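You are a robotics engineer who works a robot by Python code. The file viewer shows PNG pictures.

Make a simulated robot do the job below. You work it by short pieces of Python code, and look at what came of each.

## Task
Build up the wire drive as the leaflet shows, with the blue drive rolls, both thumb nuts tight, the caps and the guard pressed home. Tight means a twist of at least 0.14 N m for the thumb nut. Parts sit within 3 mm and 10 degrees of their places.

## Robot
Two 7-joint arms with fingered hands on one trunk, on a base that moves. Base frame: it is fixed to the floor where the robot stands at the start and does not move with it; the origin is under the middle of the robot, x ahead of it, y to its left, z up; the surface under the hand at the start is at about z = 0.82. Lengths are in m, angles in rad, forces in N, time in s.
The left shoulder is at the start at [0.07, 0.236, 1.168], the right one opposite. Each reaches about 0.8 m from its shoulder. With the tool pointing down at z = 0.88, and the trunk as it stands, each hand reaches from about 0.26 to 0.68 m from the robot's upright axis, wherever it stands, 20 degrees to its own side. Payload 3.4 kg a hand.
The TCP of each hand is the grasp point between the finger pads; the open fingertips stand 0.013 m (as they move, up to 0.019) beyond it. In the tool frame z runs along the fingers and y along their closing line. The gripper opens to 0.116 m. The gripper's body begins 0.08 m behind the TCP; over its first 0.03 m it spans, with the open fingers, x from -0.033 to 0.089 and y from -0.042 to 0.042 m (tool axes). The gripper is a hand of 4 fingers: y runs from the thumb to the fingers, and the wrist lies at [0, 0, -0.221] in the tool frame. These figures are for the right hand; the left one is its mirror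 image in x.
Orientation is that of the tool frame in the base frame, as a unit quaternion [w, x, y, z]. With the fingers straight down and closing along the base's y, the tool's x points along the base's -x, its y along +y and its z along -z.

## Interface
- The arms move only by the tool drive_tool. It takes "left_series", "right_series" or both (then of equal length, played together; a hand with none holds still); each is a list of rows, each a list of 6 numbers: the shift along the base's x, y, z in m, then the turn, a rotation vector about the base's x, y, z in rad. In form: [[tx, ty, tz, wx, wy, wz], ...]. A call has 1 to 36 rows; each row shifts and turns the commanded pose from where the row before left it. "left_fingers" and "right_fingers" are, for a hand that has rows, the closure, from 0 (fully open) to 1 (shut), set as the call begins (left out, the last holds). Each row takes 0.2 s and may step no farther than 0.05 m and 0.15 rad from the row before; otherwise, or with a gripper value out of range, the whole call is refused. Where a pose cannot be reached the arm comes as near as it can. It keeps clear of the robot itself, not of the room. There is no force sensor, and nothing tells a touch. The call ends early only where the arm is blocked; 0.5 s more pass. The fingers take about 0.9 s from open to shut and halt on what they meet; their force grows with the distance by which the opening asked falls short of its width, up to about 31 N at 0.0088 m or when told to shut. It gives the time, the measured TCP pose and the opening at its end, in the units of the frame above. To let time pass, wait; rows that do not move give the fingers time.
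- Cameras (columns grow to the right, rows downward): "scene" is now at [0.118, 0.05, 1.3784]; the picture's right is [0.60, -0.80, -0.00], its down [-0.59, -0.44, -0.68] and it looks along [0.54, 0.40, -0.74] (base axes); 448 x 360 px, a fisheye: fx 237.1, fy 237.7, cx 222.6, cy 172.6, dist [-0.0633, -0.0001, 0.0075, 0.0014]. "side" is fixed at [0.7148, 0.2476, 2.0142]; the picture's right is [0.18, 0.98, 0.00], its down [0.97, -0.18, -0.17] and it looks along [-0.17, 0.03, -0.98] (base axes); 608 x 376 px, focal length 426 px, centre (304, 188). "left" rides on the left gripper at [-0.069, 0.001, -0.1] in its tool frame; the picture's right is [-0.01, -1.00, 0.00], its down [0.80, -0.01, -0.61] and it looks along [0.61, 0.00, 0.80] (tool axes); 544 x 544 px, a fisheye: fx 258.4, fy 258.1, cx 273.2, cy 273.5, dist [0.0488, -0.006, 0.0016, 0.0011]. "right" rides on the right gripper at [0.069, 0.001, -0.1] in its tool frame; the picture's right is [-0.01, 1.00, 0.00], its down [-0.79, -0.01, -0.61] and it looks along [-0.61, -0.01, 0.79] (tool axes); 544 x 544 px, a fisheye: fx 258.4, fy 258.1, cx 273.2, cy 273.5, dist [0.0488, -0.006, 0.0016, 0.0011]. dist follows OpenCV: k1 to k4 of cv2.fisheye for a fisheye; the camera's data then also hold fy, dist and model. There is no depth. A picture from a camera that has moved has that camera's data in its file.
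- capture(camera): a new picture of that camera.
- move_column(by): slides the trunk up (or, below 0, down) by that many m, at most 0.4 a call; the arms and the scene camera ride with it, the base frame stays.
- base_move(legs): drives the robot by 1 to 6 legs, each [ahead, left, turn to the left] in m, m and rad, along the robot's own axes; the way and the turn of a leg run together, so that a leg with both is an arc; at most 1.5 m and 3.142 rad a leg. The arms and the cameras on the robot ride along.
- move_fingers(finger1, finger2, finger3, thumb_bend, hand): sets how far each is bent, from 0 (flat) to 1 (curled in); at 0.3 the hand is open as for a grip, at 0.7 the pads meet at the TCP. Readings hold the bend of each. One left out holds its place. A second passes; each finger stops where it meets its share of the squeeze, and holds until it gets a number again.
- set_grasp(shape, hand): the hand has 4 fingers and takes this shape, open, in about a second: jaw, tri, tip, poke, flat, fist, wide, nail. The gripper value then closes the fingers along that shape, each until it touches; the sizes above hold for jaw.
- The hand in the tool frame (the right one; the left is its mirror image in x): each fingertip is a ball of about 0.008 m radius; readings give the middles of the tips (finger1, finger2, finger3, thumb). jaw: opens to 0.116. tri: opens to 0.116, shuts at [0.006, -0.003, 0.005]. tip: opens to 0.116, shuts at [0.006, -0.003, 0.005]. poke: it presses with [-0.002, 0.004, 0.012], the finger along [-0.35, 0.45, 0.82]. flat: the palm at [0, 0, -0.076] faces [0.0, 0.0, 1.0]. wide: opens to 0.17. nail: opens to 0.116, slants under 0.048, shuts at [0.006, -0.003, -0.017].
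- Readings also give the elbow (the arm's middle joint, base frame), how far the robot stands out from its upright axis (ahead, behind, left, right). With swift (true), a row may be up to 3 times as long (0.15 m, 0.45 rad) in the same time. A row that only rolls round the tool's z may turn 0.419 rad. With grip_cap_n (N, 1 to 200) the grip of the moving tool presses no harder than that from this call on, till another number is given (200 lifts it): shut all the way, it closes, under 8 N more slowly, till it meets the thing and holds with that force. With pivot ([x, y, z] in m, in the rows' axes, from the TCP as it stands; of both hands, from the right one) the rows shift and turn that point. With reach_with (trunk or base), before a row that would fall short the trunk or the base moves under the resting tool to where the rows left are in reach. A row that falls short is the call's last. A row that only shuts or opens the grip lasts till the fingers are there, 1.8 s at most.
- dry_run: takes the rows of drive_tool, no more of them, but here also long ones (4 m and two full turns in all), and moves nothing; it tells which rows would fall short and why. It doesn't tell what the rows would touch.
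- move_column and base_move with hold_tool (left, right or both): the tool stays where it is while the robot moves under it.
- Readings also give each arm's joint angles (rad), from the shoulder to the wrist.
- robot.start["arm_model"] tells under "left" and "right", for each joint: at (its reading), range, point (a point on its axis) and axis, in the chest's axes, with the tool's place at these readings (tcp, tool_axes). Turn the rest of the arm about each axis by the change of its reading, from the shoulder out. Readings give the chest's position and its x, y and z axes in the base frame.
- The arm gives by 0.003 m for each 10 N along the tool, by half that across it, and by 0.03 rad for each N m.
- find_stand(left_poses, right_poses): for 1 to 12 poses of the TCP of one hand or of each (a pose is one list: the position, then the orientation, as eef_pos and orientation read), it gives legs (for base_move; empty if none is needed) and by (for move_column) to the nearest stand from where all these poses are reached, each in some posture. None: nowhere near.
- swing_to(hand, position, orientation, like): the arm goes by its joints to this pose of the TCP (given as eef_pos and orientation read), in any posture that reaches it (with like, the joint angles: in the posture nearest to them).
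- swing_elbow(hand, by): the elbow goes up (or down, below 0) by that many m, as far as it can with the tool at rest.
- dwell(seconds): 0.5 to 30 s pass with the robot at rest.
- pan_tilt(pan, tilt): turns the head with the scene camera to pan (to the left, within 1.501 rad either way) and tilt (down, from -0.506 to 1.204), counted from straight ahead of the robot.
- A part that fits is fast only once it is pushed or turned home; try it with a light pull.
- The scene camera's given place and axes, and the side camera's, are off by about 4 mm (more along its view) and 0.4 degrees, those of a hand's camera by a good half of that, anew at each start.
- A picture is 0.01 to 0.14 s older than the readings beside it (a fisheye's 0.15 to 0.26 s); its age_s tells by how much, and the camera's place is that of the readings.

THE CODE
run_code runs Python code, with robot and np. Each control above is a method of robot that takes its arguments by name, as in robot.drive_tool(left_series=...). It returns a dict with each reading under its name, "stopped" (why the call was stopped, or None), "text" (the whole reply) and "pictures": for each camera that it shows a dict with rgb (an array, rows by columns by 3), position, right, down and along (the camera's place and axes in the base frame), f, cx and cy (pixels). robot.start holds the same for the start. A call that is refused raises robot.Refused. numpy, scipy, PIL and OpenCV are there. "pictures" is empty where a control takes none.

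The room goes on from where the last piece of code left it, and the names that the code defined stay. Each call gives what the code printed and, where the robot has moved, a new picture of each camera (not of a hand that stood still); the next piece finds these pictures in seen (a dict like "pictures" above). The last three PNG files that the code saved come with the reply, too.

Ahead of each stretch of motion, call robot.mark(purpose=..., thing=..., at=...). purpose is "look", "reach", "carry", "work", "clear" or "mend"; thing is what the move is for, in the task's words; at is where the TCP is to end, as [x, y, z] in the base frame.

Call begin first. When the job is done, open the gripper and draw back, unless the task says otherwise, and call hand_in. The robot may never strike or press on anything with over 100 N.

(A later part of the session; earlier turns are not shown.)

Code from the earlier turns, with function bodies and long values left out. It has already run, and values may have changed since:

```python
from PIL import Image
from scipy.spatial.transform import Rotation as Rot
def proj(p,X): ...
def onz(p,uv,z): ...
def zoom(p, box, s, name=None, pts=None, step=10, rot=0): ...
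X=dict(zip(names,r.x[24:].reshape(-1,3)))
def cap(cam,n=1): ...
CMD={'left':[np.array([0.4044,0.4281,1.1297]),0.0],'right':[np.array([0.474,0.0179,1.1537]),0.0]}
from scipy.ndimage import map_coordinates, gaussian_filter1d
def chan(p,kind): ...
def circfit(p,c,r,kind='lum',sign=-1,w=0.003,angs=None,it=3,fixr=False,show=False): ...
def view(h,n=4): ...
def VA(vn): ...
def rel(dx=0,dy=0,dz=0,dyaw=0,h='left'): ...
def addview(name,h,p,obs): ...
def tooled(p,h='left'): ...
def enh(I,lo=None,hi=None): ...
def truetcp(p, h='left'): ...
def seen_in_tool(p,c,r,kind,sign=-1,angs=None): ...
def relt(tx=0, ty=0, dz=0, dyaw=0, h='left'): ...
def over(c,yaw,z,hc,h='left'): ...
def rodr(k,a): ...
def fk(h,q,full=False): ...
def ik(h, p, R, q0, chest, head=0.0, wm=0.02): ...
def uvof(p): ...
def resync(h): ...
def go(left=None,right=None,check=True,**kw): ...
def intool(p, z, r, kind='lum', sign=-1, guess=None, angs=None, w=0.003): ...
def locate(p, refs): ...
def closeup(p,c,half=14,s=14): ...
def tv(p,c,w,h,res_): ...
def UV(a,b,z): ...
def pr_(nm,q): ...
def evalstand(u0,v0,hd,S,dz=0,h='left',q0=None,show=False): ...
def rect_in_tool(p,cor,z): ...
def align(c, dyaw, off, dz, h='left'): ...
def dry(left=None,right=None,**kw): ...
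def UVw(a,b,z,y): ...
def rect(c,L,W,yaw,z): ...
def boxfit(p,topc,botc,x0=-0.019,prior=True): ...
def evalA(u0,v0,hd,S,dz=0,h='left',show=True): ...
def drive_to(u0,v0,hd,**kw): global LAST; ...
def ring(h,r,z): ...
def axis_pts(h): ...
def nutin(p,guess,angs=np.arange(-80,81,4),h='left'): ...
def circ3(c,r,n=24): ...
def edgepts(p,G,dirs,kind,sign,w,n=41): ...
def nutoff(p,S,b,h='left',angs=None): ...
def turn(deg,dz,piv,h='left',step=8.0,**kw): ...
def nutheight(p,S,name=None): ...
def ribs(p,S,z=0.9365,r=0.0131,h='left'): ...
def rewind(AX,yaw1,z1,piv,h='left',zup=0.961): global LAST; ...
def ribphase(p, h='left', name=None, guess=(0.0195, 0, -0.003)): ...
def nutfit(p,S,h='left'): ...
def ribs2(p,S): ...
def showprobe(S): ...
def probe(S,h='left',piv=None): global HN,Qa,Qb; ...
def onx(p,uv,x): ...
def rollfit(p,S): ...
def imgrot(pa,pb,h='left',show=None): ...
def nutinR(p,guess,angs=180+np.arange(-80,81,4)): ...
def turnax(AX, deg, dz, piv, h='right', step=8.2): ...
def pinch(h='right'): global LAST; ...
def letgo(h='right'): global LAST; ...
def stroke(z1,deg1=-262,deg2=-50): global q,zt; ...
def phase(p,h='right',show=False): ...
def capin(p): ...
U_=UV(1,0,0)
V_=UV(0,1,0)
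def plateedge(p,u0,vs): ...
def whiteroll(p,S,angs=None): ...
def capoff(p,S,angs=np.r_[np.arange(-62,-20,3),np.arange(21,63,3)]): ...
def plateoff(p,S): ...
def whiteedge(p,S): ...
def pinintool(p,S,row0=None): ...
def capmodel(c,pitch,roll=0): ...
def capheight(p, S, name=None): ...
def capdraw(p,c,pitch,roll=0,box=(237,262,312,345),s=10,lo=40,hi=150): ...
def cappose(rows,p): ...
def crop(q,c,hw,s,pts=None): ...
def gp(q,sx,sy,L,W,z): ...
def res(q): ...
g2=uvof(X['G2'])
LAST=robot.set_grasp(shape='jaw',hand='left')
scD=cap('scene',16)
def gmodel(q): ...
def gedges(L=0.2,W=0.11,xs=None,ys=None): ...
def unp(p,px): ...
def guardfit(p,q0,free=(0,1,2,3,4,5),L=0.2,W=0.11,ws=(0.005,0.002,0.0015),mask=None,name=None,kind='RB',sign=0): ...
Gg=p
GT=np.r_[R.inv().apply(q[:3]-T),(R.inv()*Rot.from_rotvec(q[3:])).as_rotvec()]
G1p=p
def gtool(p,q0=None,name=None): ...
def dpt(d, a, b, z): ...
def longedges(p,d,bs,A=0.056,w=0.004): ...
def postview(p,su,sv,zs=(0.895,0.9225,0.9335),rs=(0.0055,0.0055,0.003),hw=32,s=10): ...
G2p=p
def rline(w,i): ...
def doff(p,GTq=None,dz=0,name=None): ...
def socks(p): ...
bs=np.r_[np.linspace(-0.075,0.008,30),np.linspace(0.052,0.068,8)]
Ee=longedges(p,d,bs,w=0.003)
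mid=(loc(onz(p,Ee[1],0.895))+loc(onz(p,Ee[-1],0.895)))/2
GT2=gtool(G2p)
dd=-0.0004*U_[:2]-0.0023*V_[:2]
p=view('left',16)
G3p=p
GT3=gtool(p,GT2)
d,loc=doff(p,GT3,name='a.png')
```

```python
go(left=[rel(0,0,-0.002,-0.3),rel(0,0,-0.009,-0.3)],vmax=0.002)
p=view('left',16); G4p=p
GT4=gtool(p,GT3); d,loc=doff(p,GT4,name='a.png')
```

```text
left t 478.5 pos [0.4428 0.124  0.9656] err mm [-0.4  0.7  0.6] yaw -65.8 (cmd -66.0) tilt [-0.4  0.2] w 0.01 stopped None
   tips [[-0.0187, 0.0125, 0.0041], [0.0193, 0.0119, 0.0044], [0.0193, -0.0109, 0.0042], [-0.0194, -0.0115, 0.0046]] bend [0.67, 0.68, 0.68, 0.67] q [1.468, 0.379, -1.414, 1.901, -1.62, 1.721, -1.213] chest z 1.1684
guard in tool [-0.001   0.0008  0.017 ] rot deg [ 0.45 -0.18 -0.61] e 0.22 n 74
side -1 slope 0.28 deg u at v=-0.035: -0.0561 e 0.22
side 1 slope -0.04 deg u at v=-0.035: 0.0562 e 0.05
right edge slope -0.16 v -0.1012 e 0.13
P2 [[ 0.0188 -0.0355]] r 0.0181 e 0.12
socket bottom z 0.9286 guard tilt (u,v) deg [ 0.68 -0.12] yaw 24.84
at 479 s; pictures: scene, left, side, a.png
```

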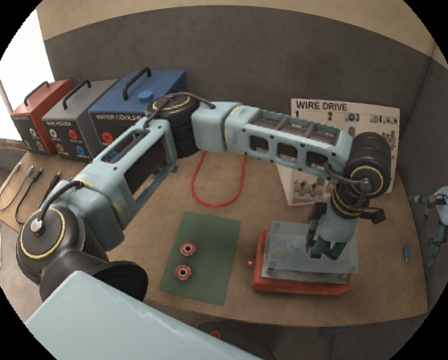

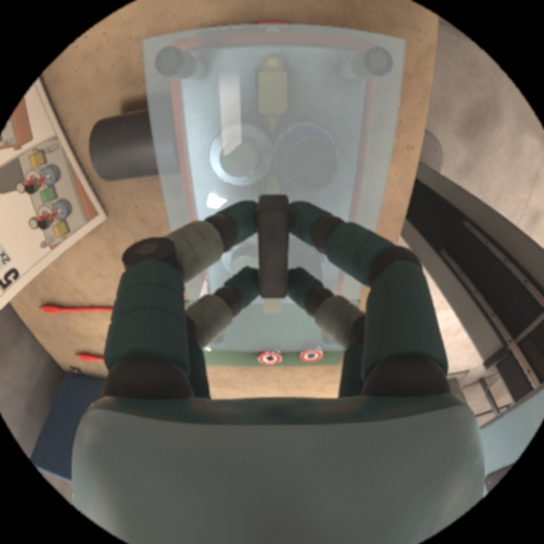

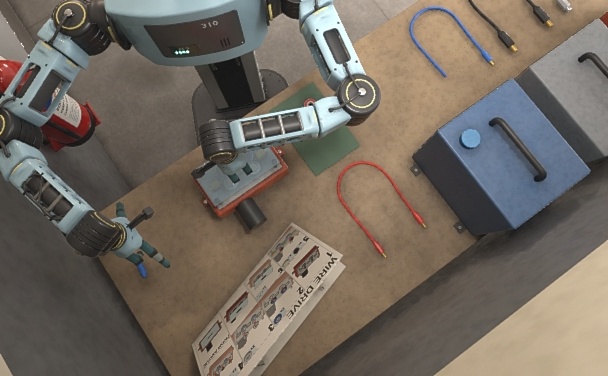

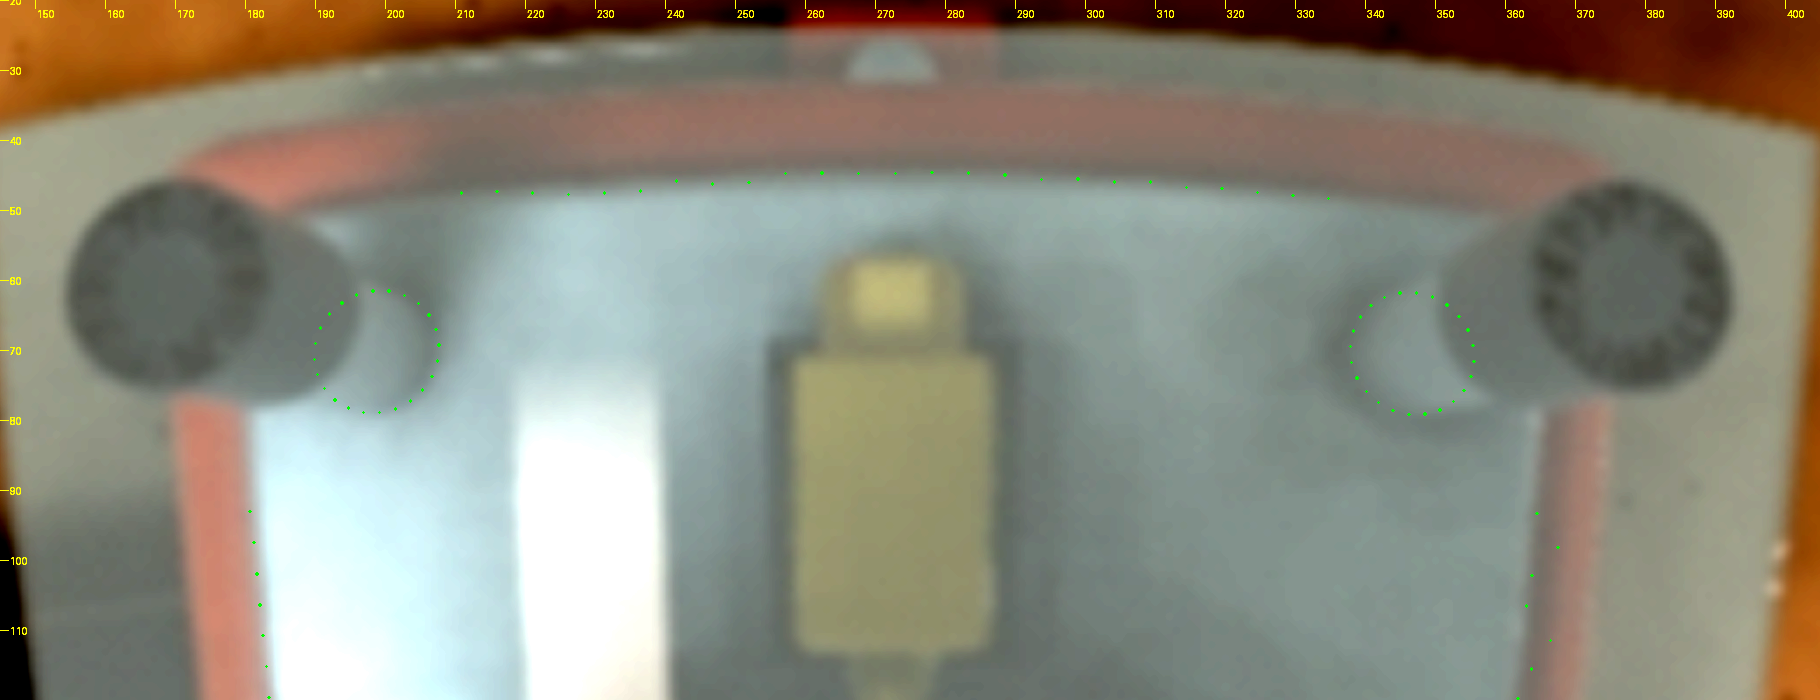

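```python
robot.mark(purpose='work',thing='guard',at=[0.4432,0.1236,0.961])
go(left=[rel(0,0,-0.013)],vmax=0.003)
p=view('left',16); G5p=p
GT5=gtool(p,GT4); d,loc=doff(p,GT5,name='a.png'); print(CMD['left'])
```

```text
left t 480.2 pos [0.4424 0.1244 0.963 ] err mm [-0.8  1.1 11. ] yaw -65.9 (cmd -66.0) tilt [0.  0.3] w 0.0113 stopped None
   tips [[-0.0187, 0.0125, 0.0041], [0.0193, 0.0119, 0.0044], [0.0193, -0.0109, 0.0042], [-0.0189, -0.0108, 0.0036]] bend [0.67, 0.68, 0.68, 0.67] q [1.461, 0.379, -1.419, 1.895, -1.632, 1.714, -1.22] chest z 1.1701
guard in tool [-0.0009  0.0007  0.0158] rot deg [-0.2   0.02 -0.64] e 0.23 n 71
side -1 slope 0.19 deg u at v=-0.035: -0.0567 e 0.13
side 1 slope -0.10 deg u at v=-0.035: 0.0564 e 0.07
right edge slope 1.14 v -0.1011 e 0.17
P2 [[ 0.0187 -0.0358]] r 0.0185 e 0.18
socket bottom z 0.9283 guard tilt (u,v) deg [-0.17 -0.24] yaw 24.76
[array([0.4432, 0.1233, 0.952 ]), -66.05]
at 480 s; pictures: scene, side, a.png
```

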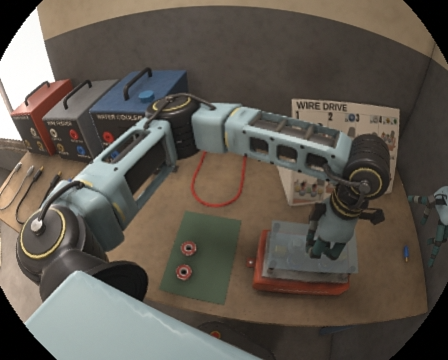

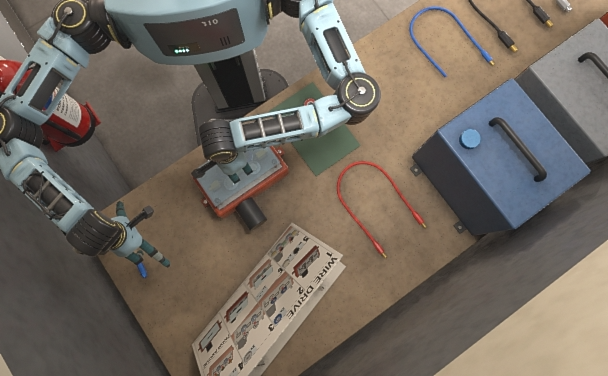

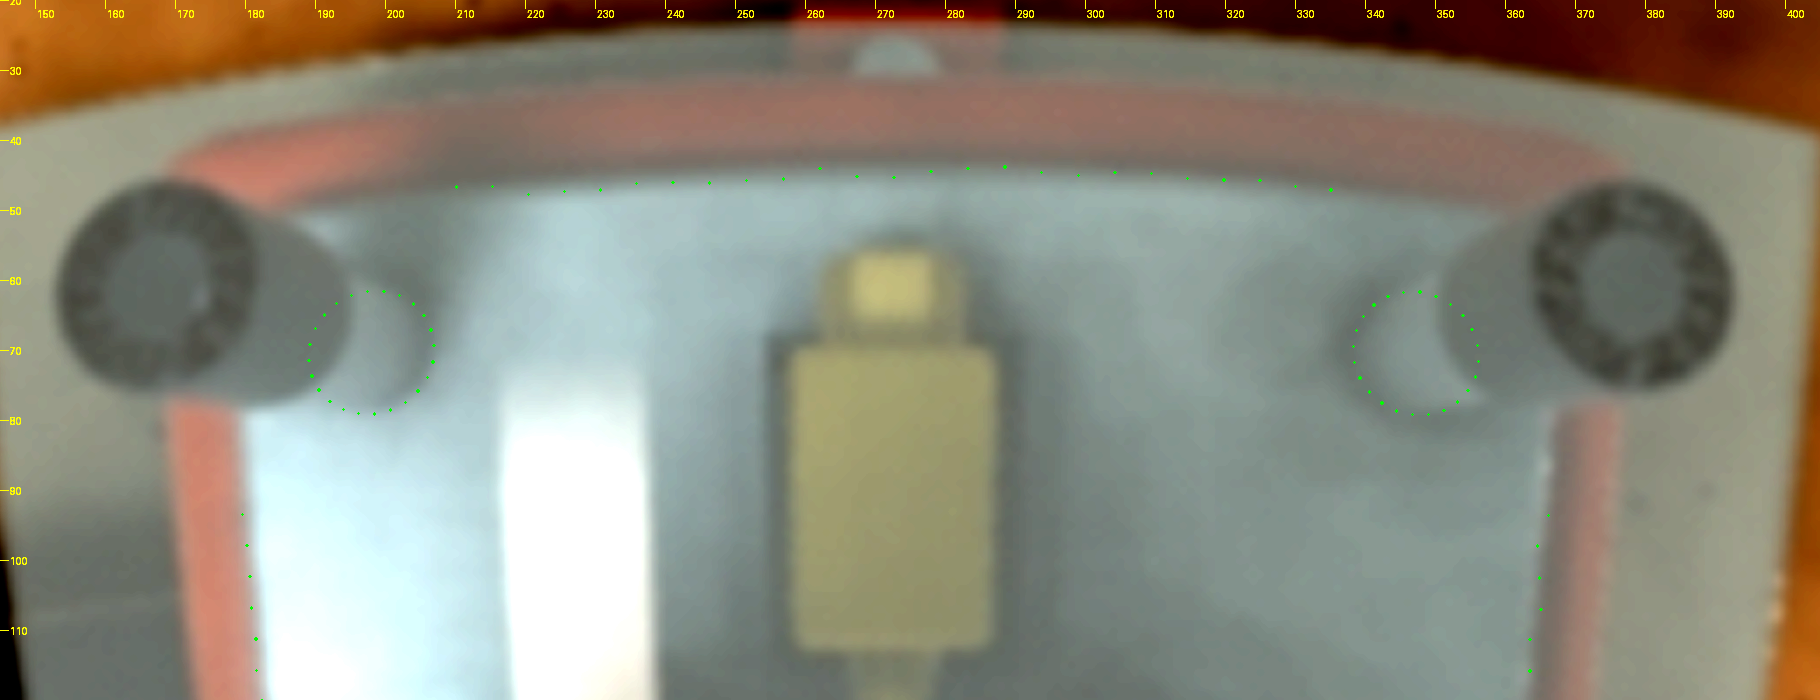

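```python
pr=view('right',12); scP=cap('scene',16)
print(np.round(pr['position'],3),np.round(pr['along'],2),proj(pr,np.r_[X['G2'][:2],0.93]))
Image.fromarray(np.asarray(pr['rgb'])).resize((1088,1088),Image.BICUBIC).save('a.png')
Image.fromarray(np.vstack([enh(zoom(q_,(245,215,365,295),10),30,170) for q_ in(scD,scP)])).save('b.png')
```

```text
[ 0.555 -0.062  1.1  ] [ 0.3  -0.52 -0.8 ] [ 266.5245 -183.8472]
at 480 s; pictures: a.png, b.png
```

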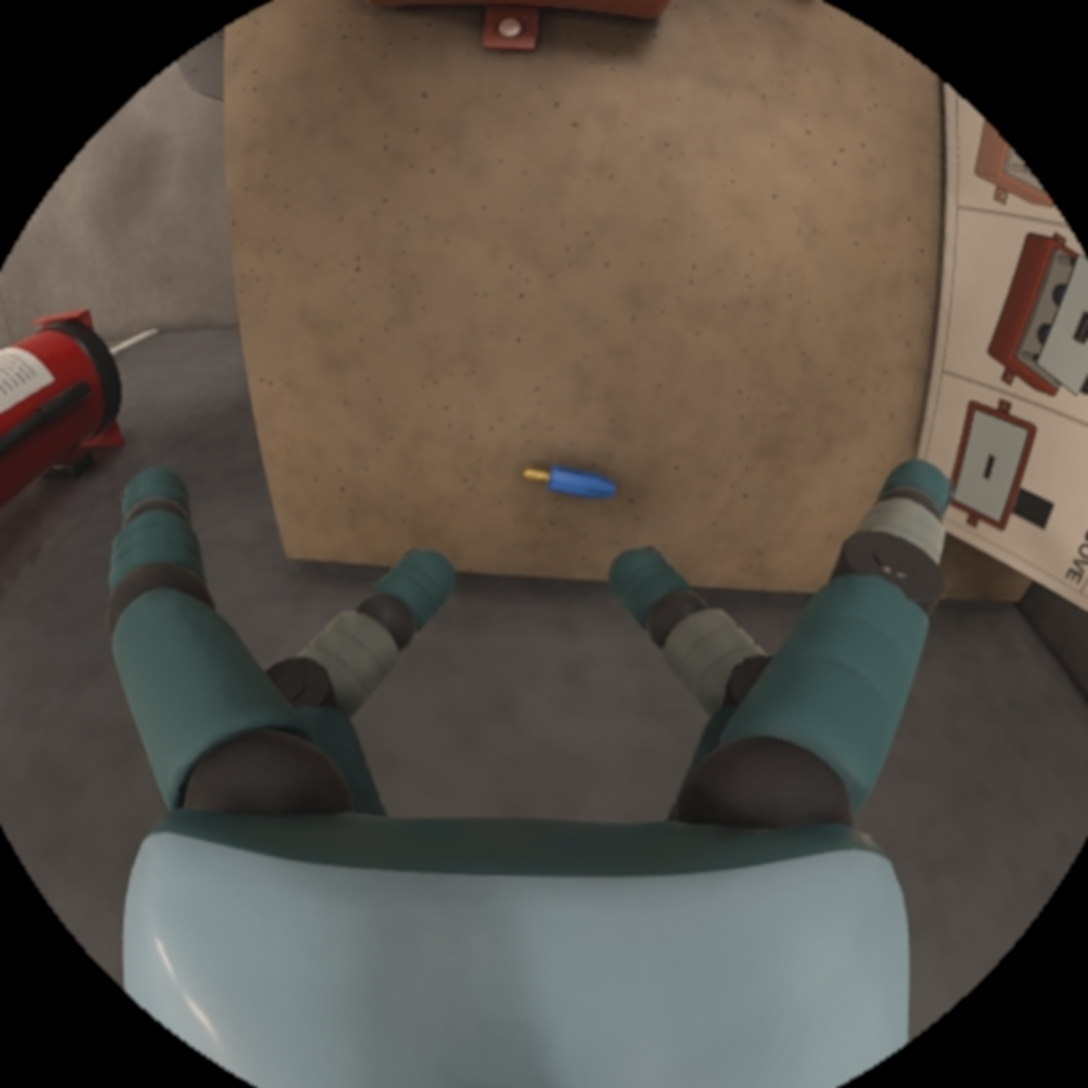

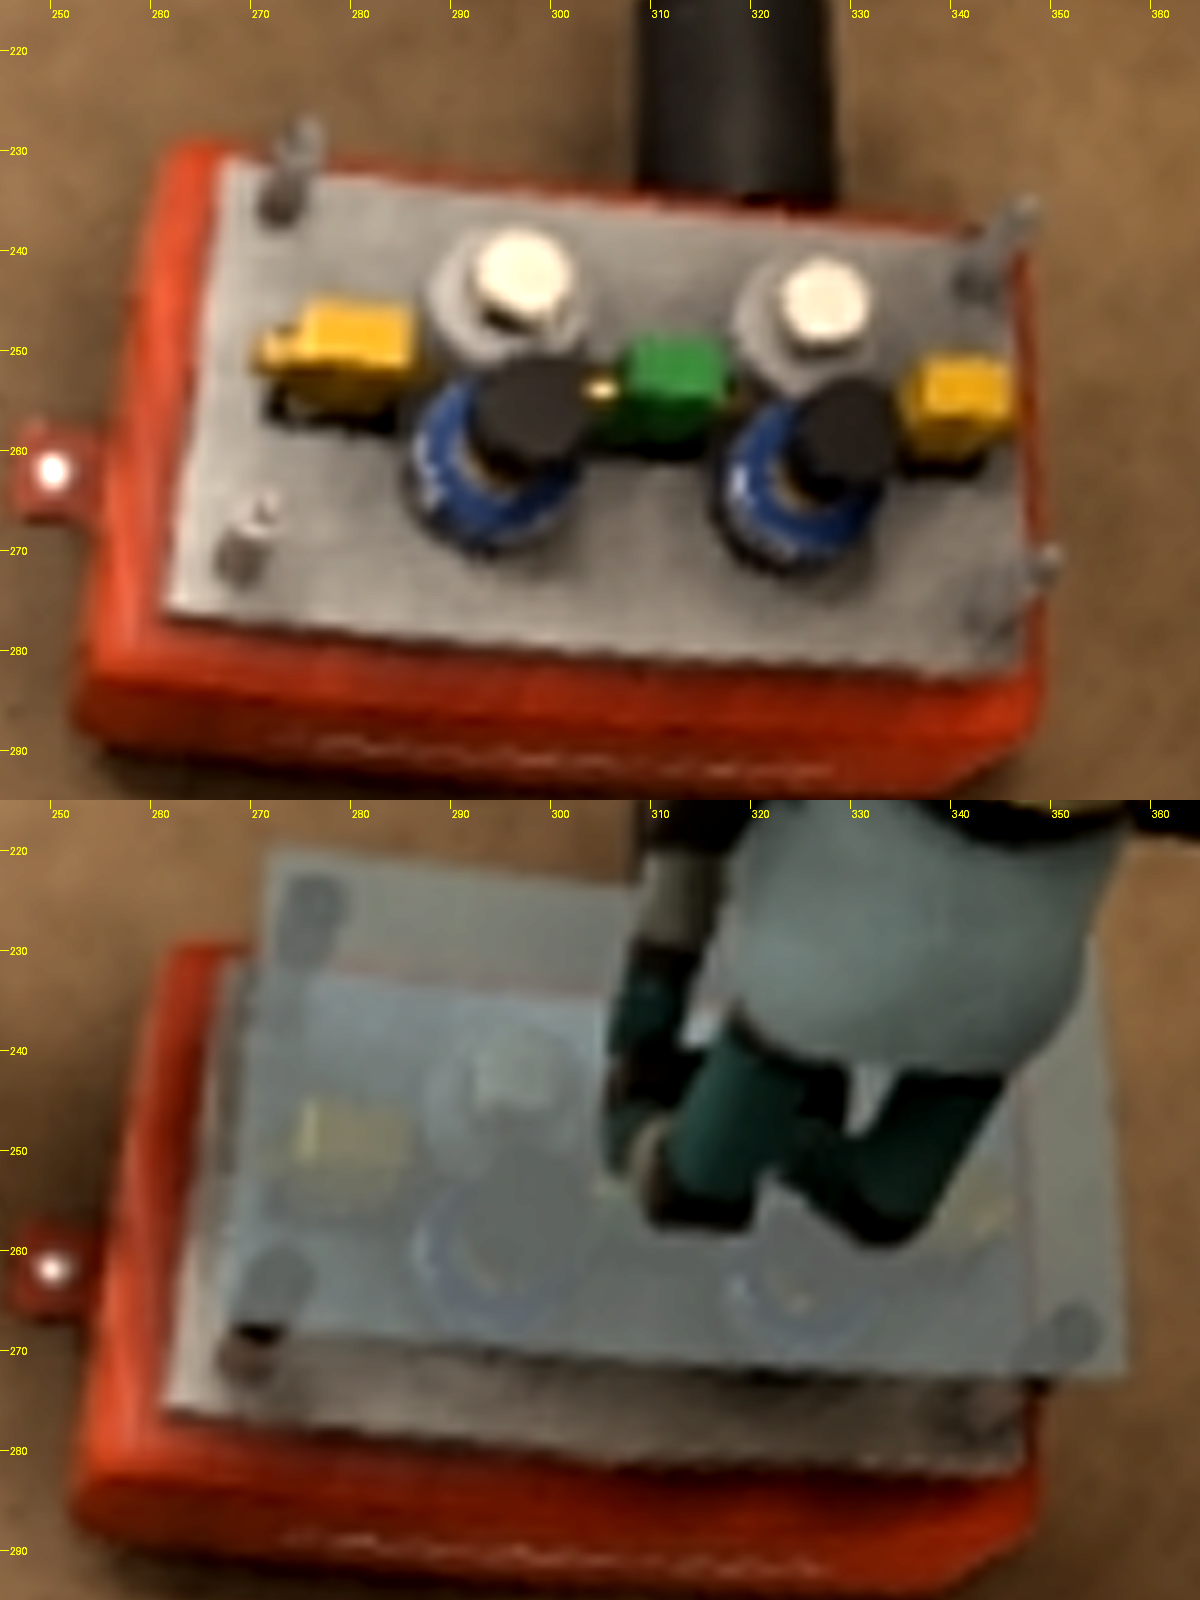

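```python
def Awidth(p,d):
    bs=np.linspace(-0.072,0.008,60); Ee=longedges(p,d,bs,w=0.003); t=np.radians(d[2]); n=np.array([np.cos(t),np.sin(t)])
    a=(onz(p,Ee[1],0.895)[:,:2]-d[:2])@n; b=(onz(p,Ee[-1],0.895)[:,:2]-d[:2])@n; k=slice(18,60)
    return (np.median(a[k])-np.median(b[k]))/2
dd0=np.array([X['G2'][0],X['G2'][1],24.85,0])
for n_,q_ in(('G1',G1p),('G2',G2p),('G3',G3p),('G4',G4p),('G5',G5p)):
    A=Awidth(q_,dd0); h=q_['position'][2]-0.895; c,r,e=circfit(q_,np.r_[X['P2'][:2],0.9137],0.0183,'lum',-1,w=0.003)
    print(n_,'A %.5f'%A,'cam over plate by reading %.4f'%h,'by A=0.056: %.4f'%(h*0.056/A),' roll r %.5f'%r)
# shoulders in G1p
o=[]
for s,px in((1,(198.3,0.0)),(-1,(355,3.3))):
    c=onz(G1p,np.array([px]),0.925)[0]
    c,r,e,E=circfit(G1p,c,0.0055,'lum',-1,w=0.0015,angs=115+np.arange(-75,76,5),show=True); o.append((c,E)); print(uvof(c)-g2,r,e)
print('shoulder spacing at z 0.925',np.linalg.norm(o[0][0]-o[1][0]))
f_=[]
for s,px in((1,(208.5,13.7)),(-1,(344.3,15.7))):
    c=onz(G1p,np.array([px]),0.895)[0]
    c,r,e,E=circfit(G1p,c,0.0055,'lum',-1,w=0.0015,angs=115+s*55+np.arange(-70,71,5),show=True,fixr=True); f_.append((c,E)); print(uvof(c)-g2,r,e)
print('foot spacing',np.linalg.norm(f_[0][0]-f_[1][0]))
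Image.fromarray(enh(zoom(G1p,(175,0,380,35),9,pts=proj(G1p,np.r_[o[0][1],o[1][1],f_[0][1],f_[1][1]])),40,170)).save('a.png')
# sockets in G5p
for zz,ang in((0.9445,None),(0.9283,1)):
    o2=[]
    for s in(1,-1):
        c=dpt(d,s*0.044,-0.088,zz); angs=25+(0 if (s>0)==(ang is None) else 180)+(np.arange(-85,86,5) if ang is None else np.arange(-80,81,5))
        c,r,e,E=circfit(G5p,c,0.007,'lum',1,w=0.0015,angs=angs,show=True); o2.append((c,E)); print(zz,uvof(c)-g2,r,e)
    print('spacing',np.linalg.norm(o2[0][0]-o2[1][0]))
Image.fromarray(enh(zoom(G5p,(145,35,405,95),7,pts=proj(G5p,np.r_[o2[0][1],o2[1][1]])),80,160)).save('b.png')
```

```text
G1 A 0.05637 cam over plate by reading 0.1966 by A=0.056: 0.1953  roll r 0.01802
G2 A 0.05577 cam over plate by reading 0.1786 by A=0.056: 0.1793  roll r 0.01797
G3 A 0.05607 cam over plate by reading 0.1780 by A=0.056: 0.1777  roll r 0.01806
G4 A 0.05611 cam over plate by reading 0.1703 by A=0.056: 0.1699  roll r 0.01814
G5 A 0.05653 cam over plate by reading 0.1688 by A=0.056: 0.1672  roll r 0.01855
[ 0.0441 -0.0857] 0.005381253910271613 0.07659635766144468
[-0.0433 -0.0867] 0.006246118163076273 0.0761243064052253
shoulder spacing at z 0.925 0.08731641448800809
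[ 0.0454 -0.0879] 0.0055 0.0733247440623157
[-0.0446 -0.0872] 0.0055 0.1030536881709539
foot spacing 0.09007231830343637
0.9445 [ 0.0429 -0.0879] 0.006739767497987198 0.03400688451425833
0.9445 [-0.0459 -0.0878] 0.006658069412067555 0.03849944566533536
spacing 0.08874082430555987
0.9283 [ 0.0418 -0.0873] 0.006753397278534408 0.042732548873983776
0.9283 [-0.0446 -0.0873] 0.00663271441926374 0.08096021371410168
spacing 0.0863827372013982
at 480 s; pictures: a.png, b.png
```

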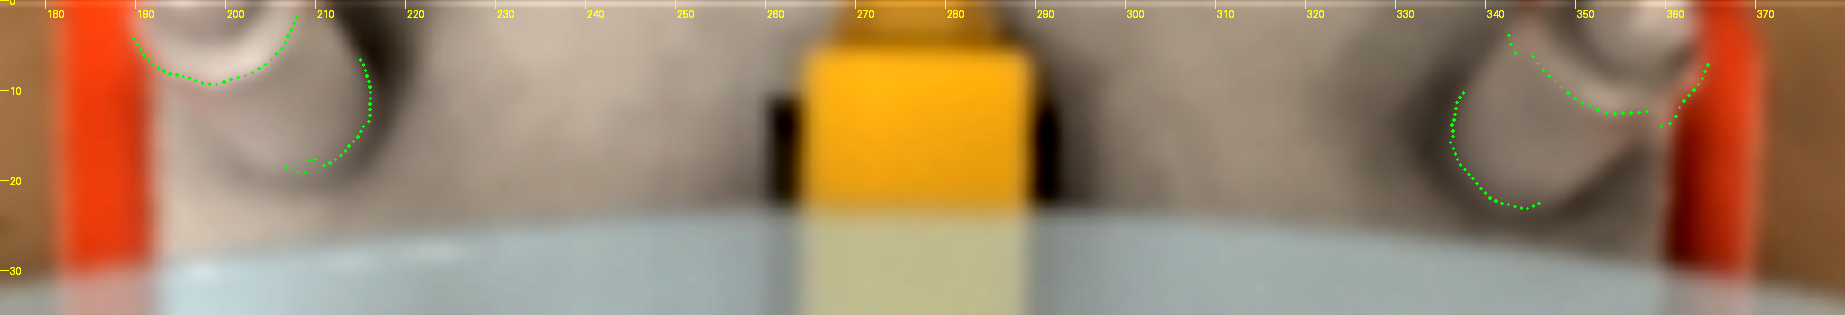

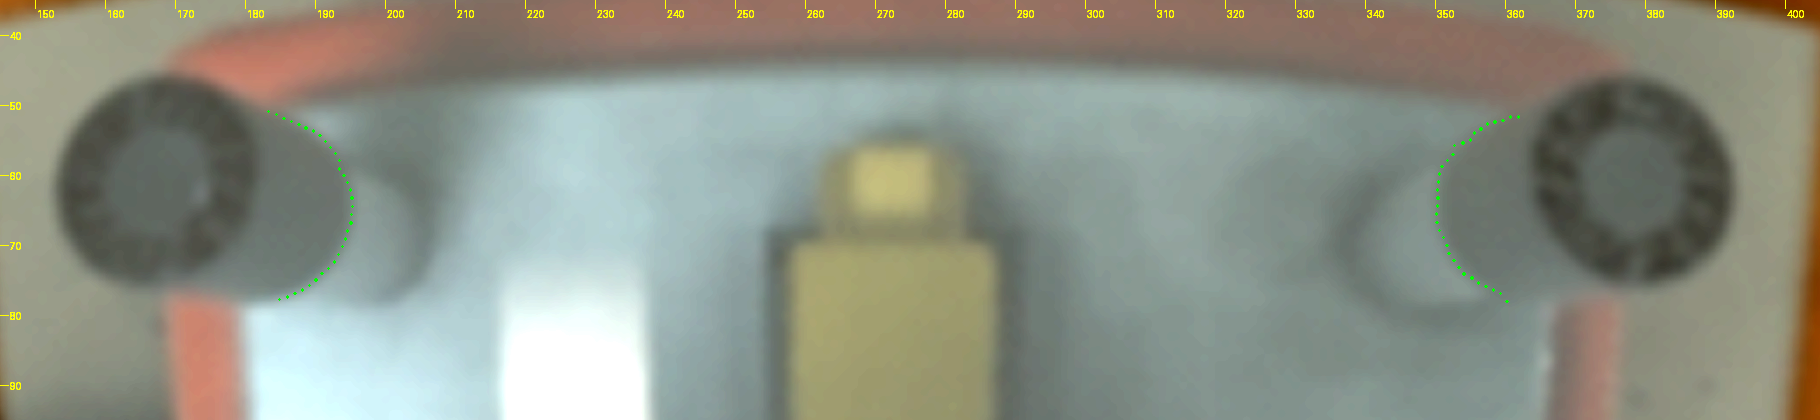

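```python
def gheight(p,q0):
    q=gtool(p,q0); A=Awidth(p,dd0); h=(p['position'][2]-0.895)*0.056/A
    T,R=truetcp(p); gc=T+R.apply(q[:3]); o2=[]
    for s in(1,-1):
        c=dpt(d,s*0.044,-0.088,0.9258+p['position'][2]-G5p['position'][2]); c,r,e=circfit(p,c,0.007,'lum',1,w=0.002,angs=25+(180 if s>0 else 0)+np.arange(-80,81,5)); o2.append(c-np.r_[U_[:2],0]*s*(r-0.0067))
    dep=(p['position'][2]-o2[0][2])*0.088/np.linalg.norm(o2[0]-o2[1])
    Rg=R*Rot.from_rotvec(q[3:]); nn=np.degrees(Rg.apply([0,0,1]))[:2]
    print('  plate top over drive plate %.1f mm, near socket feet %.1f mm, tilt u %.2f v %.2f'%((h-(p['position'][2]-gc[2]))*1e3,(h-dep)*1e3,nn@U_[:2],nn@V_[:2])); return q
gheight(G4p,GT4); gheight(G5p,GT5)
go(left=[rel(0,0,-0.004)],vmax=0.002)
p=view('left',16); G6p=p; GT6=gheight(p,GT5)
Image.fromarray(np.vstack([enh(zoom(q_,(145,20,405,100),7),80,160) for q_ in(G4p,G5p,G6p)])).save('a.png')
```

```text
guard in tool [-0.001   0.0008  0.017 ] rot deg [ 0.44 -0.18 -0.61] e 0.22 n 74
  plate top over drive plate 52.8 mm, near socket feet 30.7 mm, tilt u 0.67 v -0.12
guard in tool [-0.0009  0.0008  0.0158] rot deg [-0.18  0.02 -0.63] e 0.24 n 71
  plate top over drive plate 51.2 mm, near socket feet 28.8 mm, tilt u -0.15 v -0.24
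left t 481.3 pos [0.4434 0.1253 0.9633] err mm [ 0.2  2.  15.3] yaw -65.9 (cmd -66.0) tilt [0.1 0.2] w 0.012 stopped None
   tips [[-0.0187, 0.0125, 0.0041], [0.0193, 0.0119, 0.0044], [0.0193, -0.0109, 0.003], [-0.0189, -0.0108, 0.0036]] bend [0.67, 0.68, 0.68, 0.66] q [1.461, 0.379, -1.421, 1.894, -1.635, 1.71, -1.223] chest z 1.1695
guard in tool [-0.0008  0.0009  0.0155] rot deg [ 0.12 -0.14 -0.69] e 0.19 n 71
  plate top over drive plate 51.1 mm, near socket feet 28.9 mm, tilt u 0.05 v -0.03
at 481 s; pictures: scene, side, a.png
```

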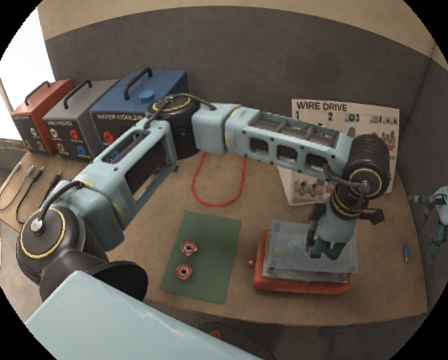

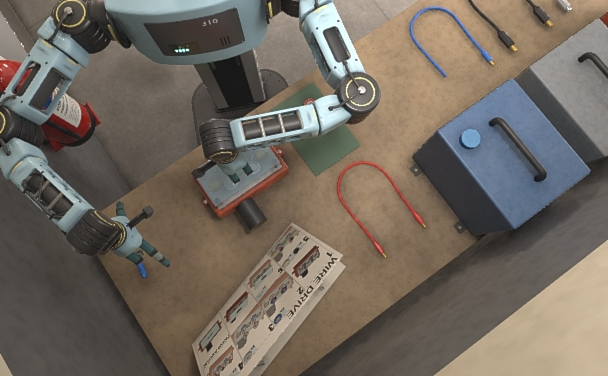

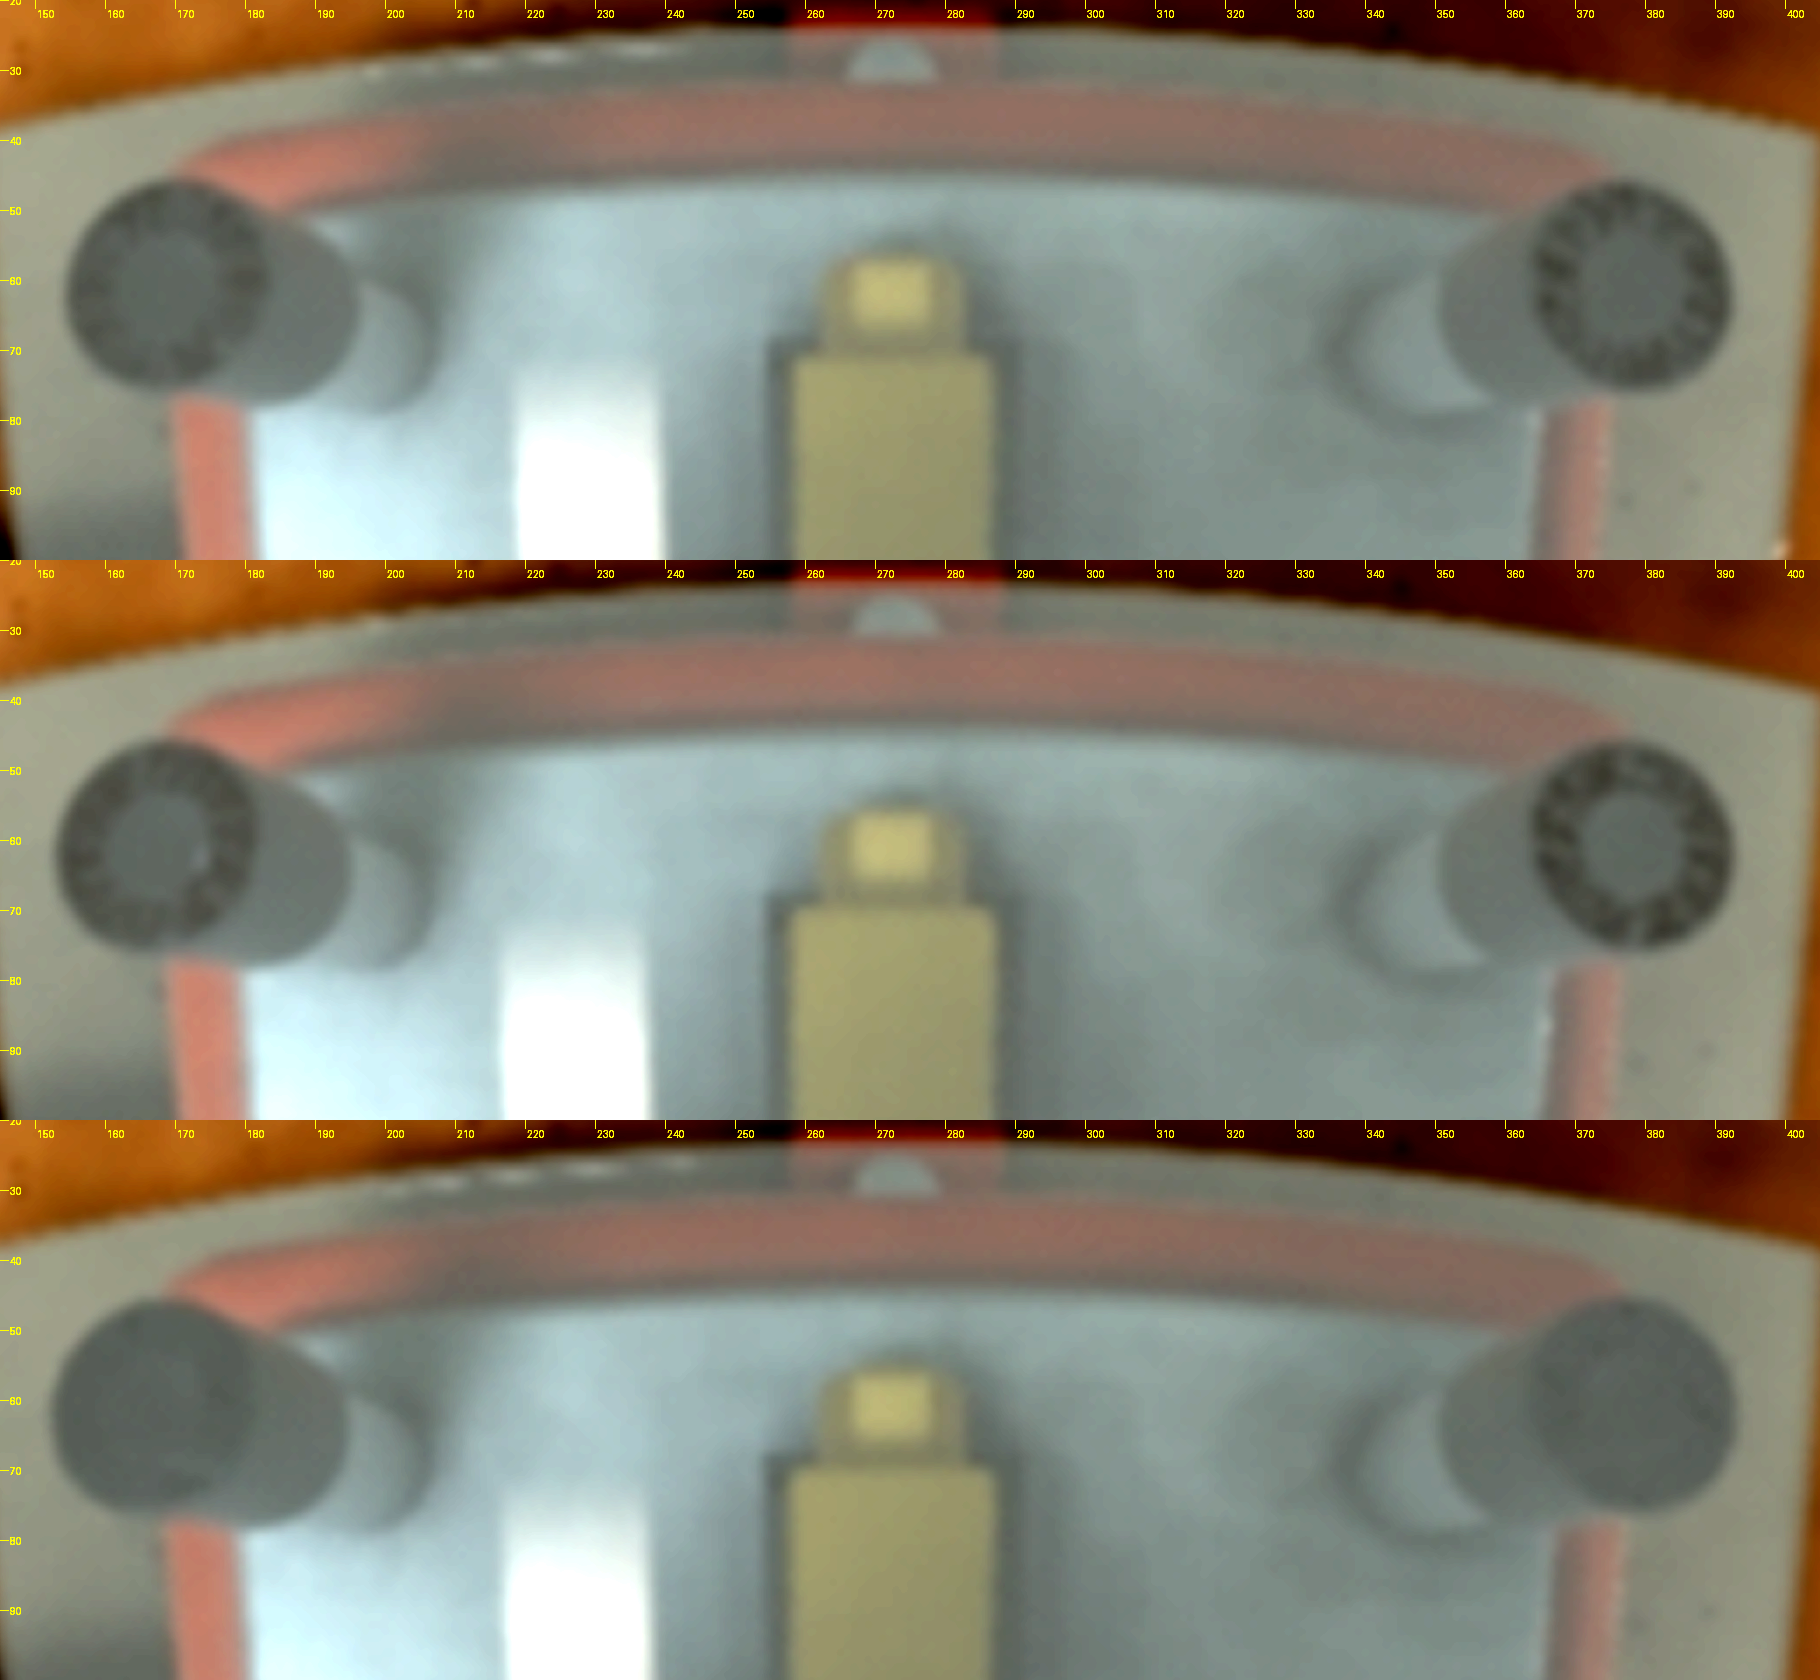

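```python
robot.mark(purpose='work',thing='guard',at=[0.4432,0.1236,0.965])
go(left=[rel(0,0,0.0165)],vmax=0.004)
p=view('left',16); G7p=p; GT7=gheight(p,GT6); print(CMD['left']); print(LAST['text'][:900])
```

```text
left t 483.0 pos [0.4423 0.1249 0.9636] err mm [-0.9  1.6 -0.9] yaw -65.9 (cmd -66.0) tilt [-0.5  0.6] w 0.0119 stopped None
   tips [[-0.0187, 0.0125, 0.0041], [0.0193, 0.0119, 0.0044], [0.0188, -0.0109, 0.0032], [-0.0189, -0.0108, 0.0036]] bend [0.67, 0.68, 0.68, 0.66] q [1.466, 0.377, -1.417, 1.901, -1.623, 1.719, -1.213] chest z 1.1693
guard in tool [-0.001   0.0009  0.0163] rot deg [-0.12 -0.27 -0.7 ] e 0.19 n 74
  plate top over drive plate 51.2 mm, near socket feet 29.0 mm, tilt u 0.07 v -0.24
[array([0.4432, 0.1233, 0.9645]), -66.05]
time: 483.0
left_eef_pos: [0.4423, 0.1249, 0.9636]
left_orientation: [-0.006, 0.544, 0.839, 0.002]
left_width: 0.0119
left_shape: jaw
left_bend: [0.67, 0.68, 0.68, 0.66]
left_fingertips: [[-0.0187, 0.0125, 0.0041], [0.0193, 0.0119, 0.0044], [0.0188, -0.0109, 0.0032], [-0.0189, -0.0108, 0.0036]]
left_joint angles: [1.466, 0.377, -1.417, 1.901, -1.623, 1.719, -1.213]
left_elbow: [0.3924, 0.4226, 1.1447]
right_eef_pos: [0.5883, -0.1248, 0.9992]
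right_orientation: [-0.001, 0.498, 0.867, -0.002]
right_width: 0.1663
right_shape: fingers
right_bend: [0.0, 0.56, 0.56, 0.07]
right_fingertips: [[0.0178, 0.0907, -0.0105], [-0.0191, 0.0276, 0.0052], [-0.0181, -0.0289, 0.0055], [0.0186, -0.0902, -0.0095]]
right_joint angles: [1.529, 0.794, -1.349, 1.522, 1.531, -1.761, 0.195]
right_elbow: [0.3436, -0.2988, 1.1665]
left joints allow a turn about the tool's z of: [1.745, -4.189]
trunk travel left (down
at 483 s; pictures: scene, side
```

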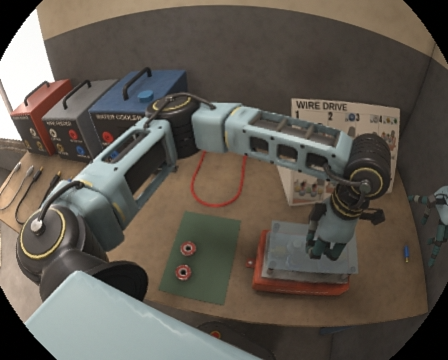

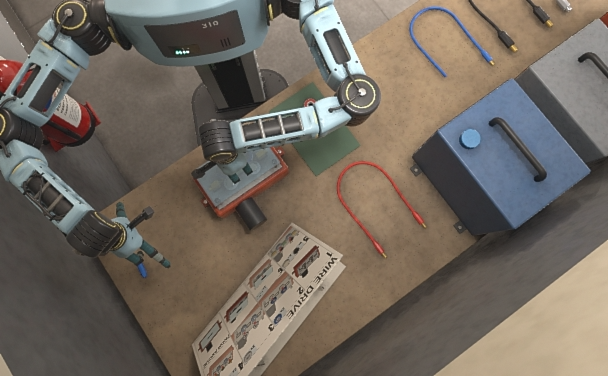

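```python
go(left=[rel(0,0,0.002)],vmax=0.002)
p=view('left',16); G8p=p; GT8=gheight(p,GT7); print(CMD['left'])
```

```text
left t 483.6 pos [0.4423 0.1249 0.9638] err mm [-0.9  1.6 -2.7] yaw -65.9 (cmd -66.0) tilt [-0.6  0.5] w 0.0119 stopped None
   tips [[-0.0187, 0.0125, 0.0041], [0.0193, 0.0119, 0.0044], [0.0188, -0.0109, 0.0032], [-0.0189, -0.0108, 0.0036]] bend [0.67, 0.68, 0.68, 0.66] q [1.466, 0.377, -1.415, 1.901, -1.621, 1.719, -1.213] chest z 1.1694
guard in tool [-0.0009  0.0014  0.0163] rot deg [ 0.68 -0.17 -0.62] e 0.20 n 72
  plate top over drive plate 51.3 mm, near socket feet 28.8 mm, tilt u 0.92 v -0.39
[array([0.4432, 0.1233, 0.9665]), -66.05]
at 484 s; pictures: scene, side
```

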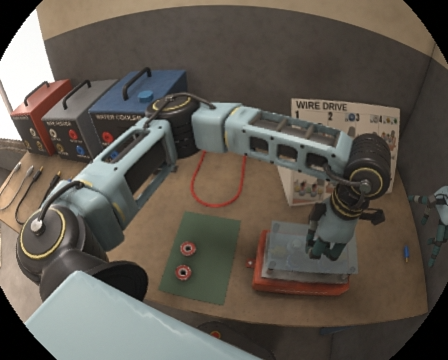

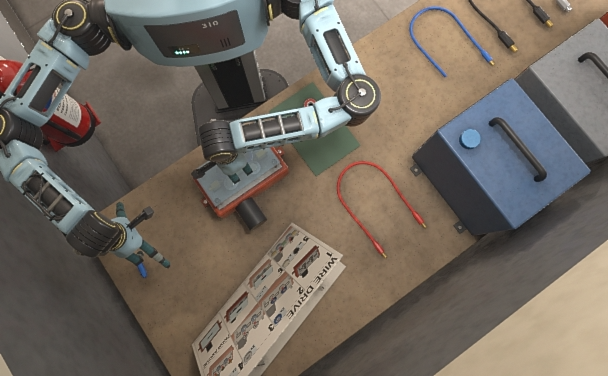

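```python
def edge1(p,rows,c0,c1,sign):
    im=chan(p,'lum')[rows[0]:rows[1]].mean(0); g=sign*gaussian_filter1d(im,1.0,order=1); j=c0+g[c0:c1].argmax(); return j+0.5*(g[j-1]-g[j+1])/(g[j-1]-2*g[j]+g[j+1])
for n_,q_ in(('G3',G3p),('G4',G4p),('G5',G5p),('G6',G6p),('G7',G7p),('G8',G8p)):
    print(n_,'strip %.2f %.2f'%(edge1(q_,(85,105),208,228,1),edge1(q_,(85,105),230,250,-1)),'guard edges %.2f %.2f'%(edge1(q_,(75,85),138,152,-1),edge1(q_,(75,85),395,410,-1)),'sockets %.2f %.2f'%(edge1(q_,(59,64),149,160,-1),edge1(q_,(59,64),388,398,1)),'guide %.2f %.2f'%(edge1(q_,(85,105),254,264,1),edge1(q_,(85,105),283,292,-1)), 'plate %.2f'%edge1(q_,(85,95),176,190,1))
Image.fromarray(np.hstack([enh(zoom(q_,(140,15,410,230),3.4),60,200) for q_ in(G6p,G8p)])).save('a.png')
df=np.clip(128+6*(chan(G8p,'lum')-chan(G7p,'lum')),0,255).astype(np.uint8); Image.fromarray(df).resize((1088,1088)).save('b.png')
```

```text
G3 strip 223.95 244.17 guard edges 134.56 402.73 sockets 155.42 393.59 guide 260.88 287.22 plate 186.85
G4 strip 219.22 239.57 guard edges 140.98 401.67 sockets 154.47 392.16 guide 258.55 286.66 plate 181.60
G5 strip 217.24 237.60 guard edges 150.09 402.00 sockets 153.05 392.53 guide 258.15 286.81 plate 180.62
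G6 strip 217.59 237.92 guard edges 149.85 402.30 sockets 152.35 392.92 guide 258.04 286.52 plate 180.32
G7 strip 216.20 236.57 guard edges 149.37 401.50 sockets 152.70 392.11 guide 257.77 286.32 plate 180.04
G8 strip 215.99 236.29 guard edges 149.29 401.18 sockets 152.57 391.99 guide 257.76 286.37 plate 179.98
at 484 s; pictures: a.png, b.png
```

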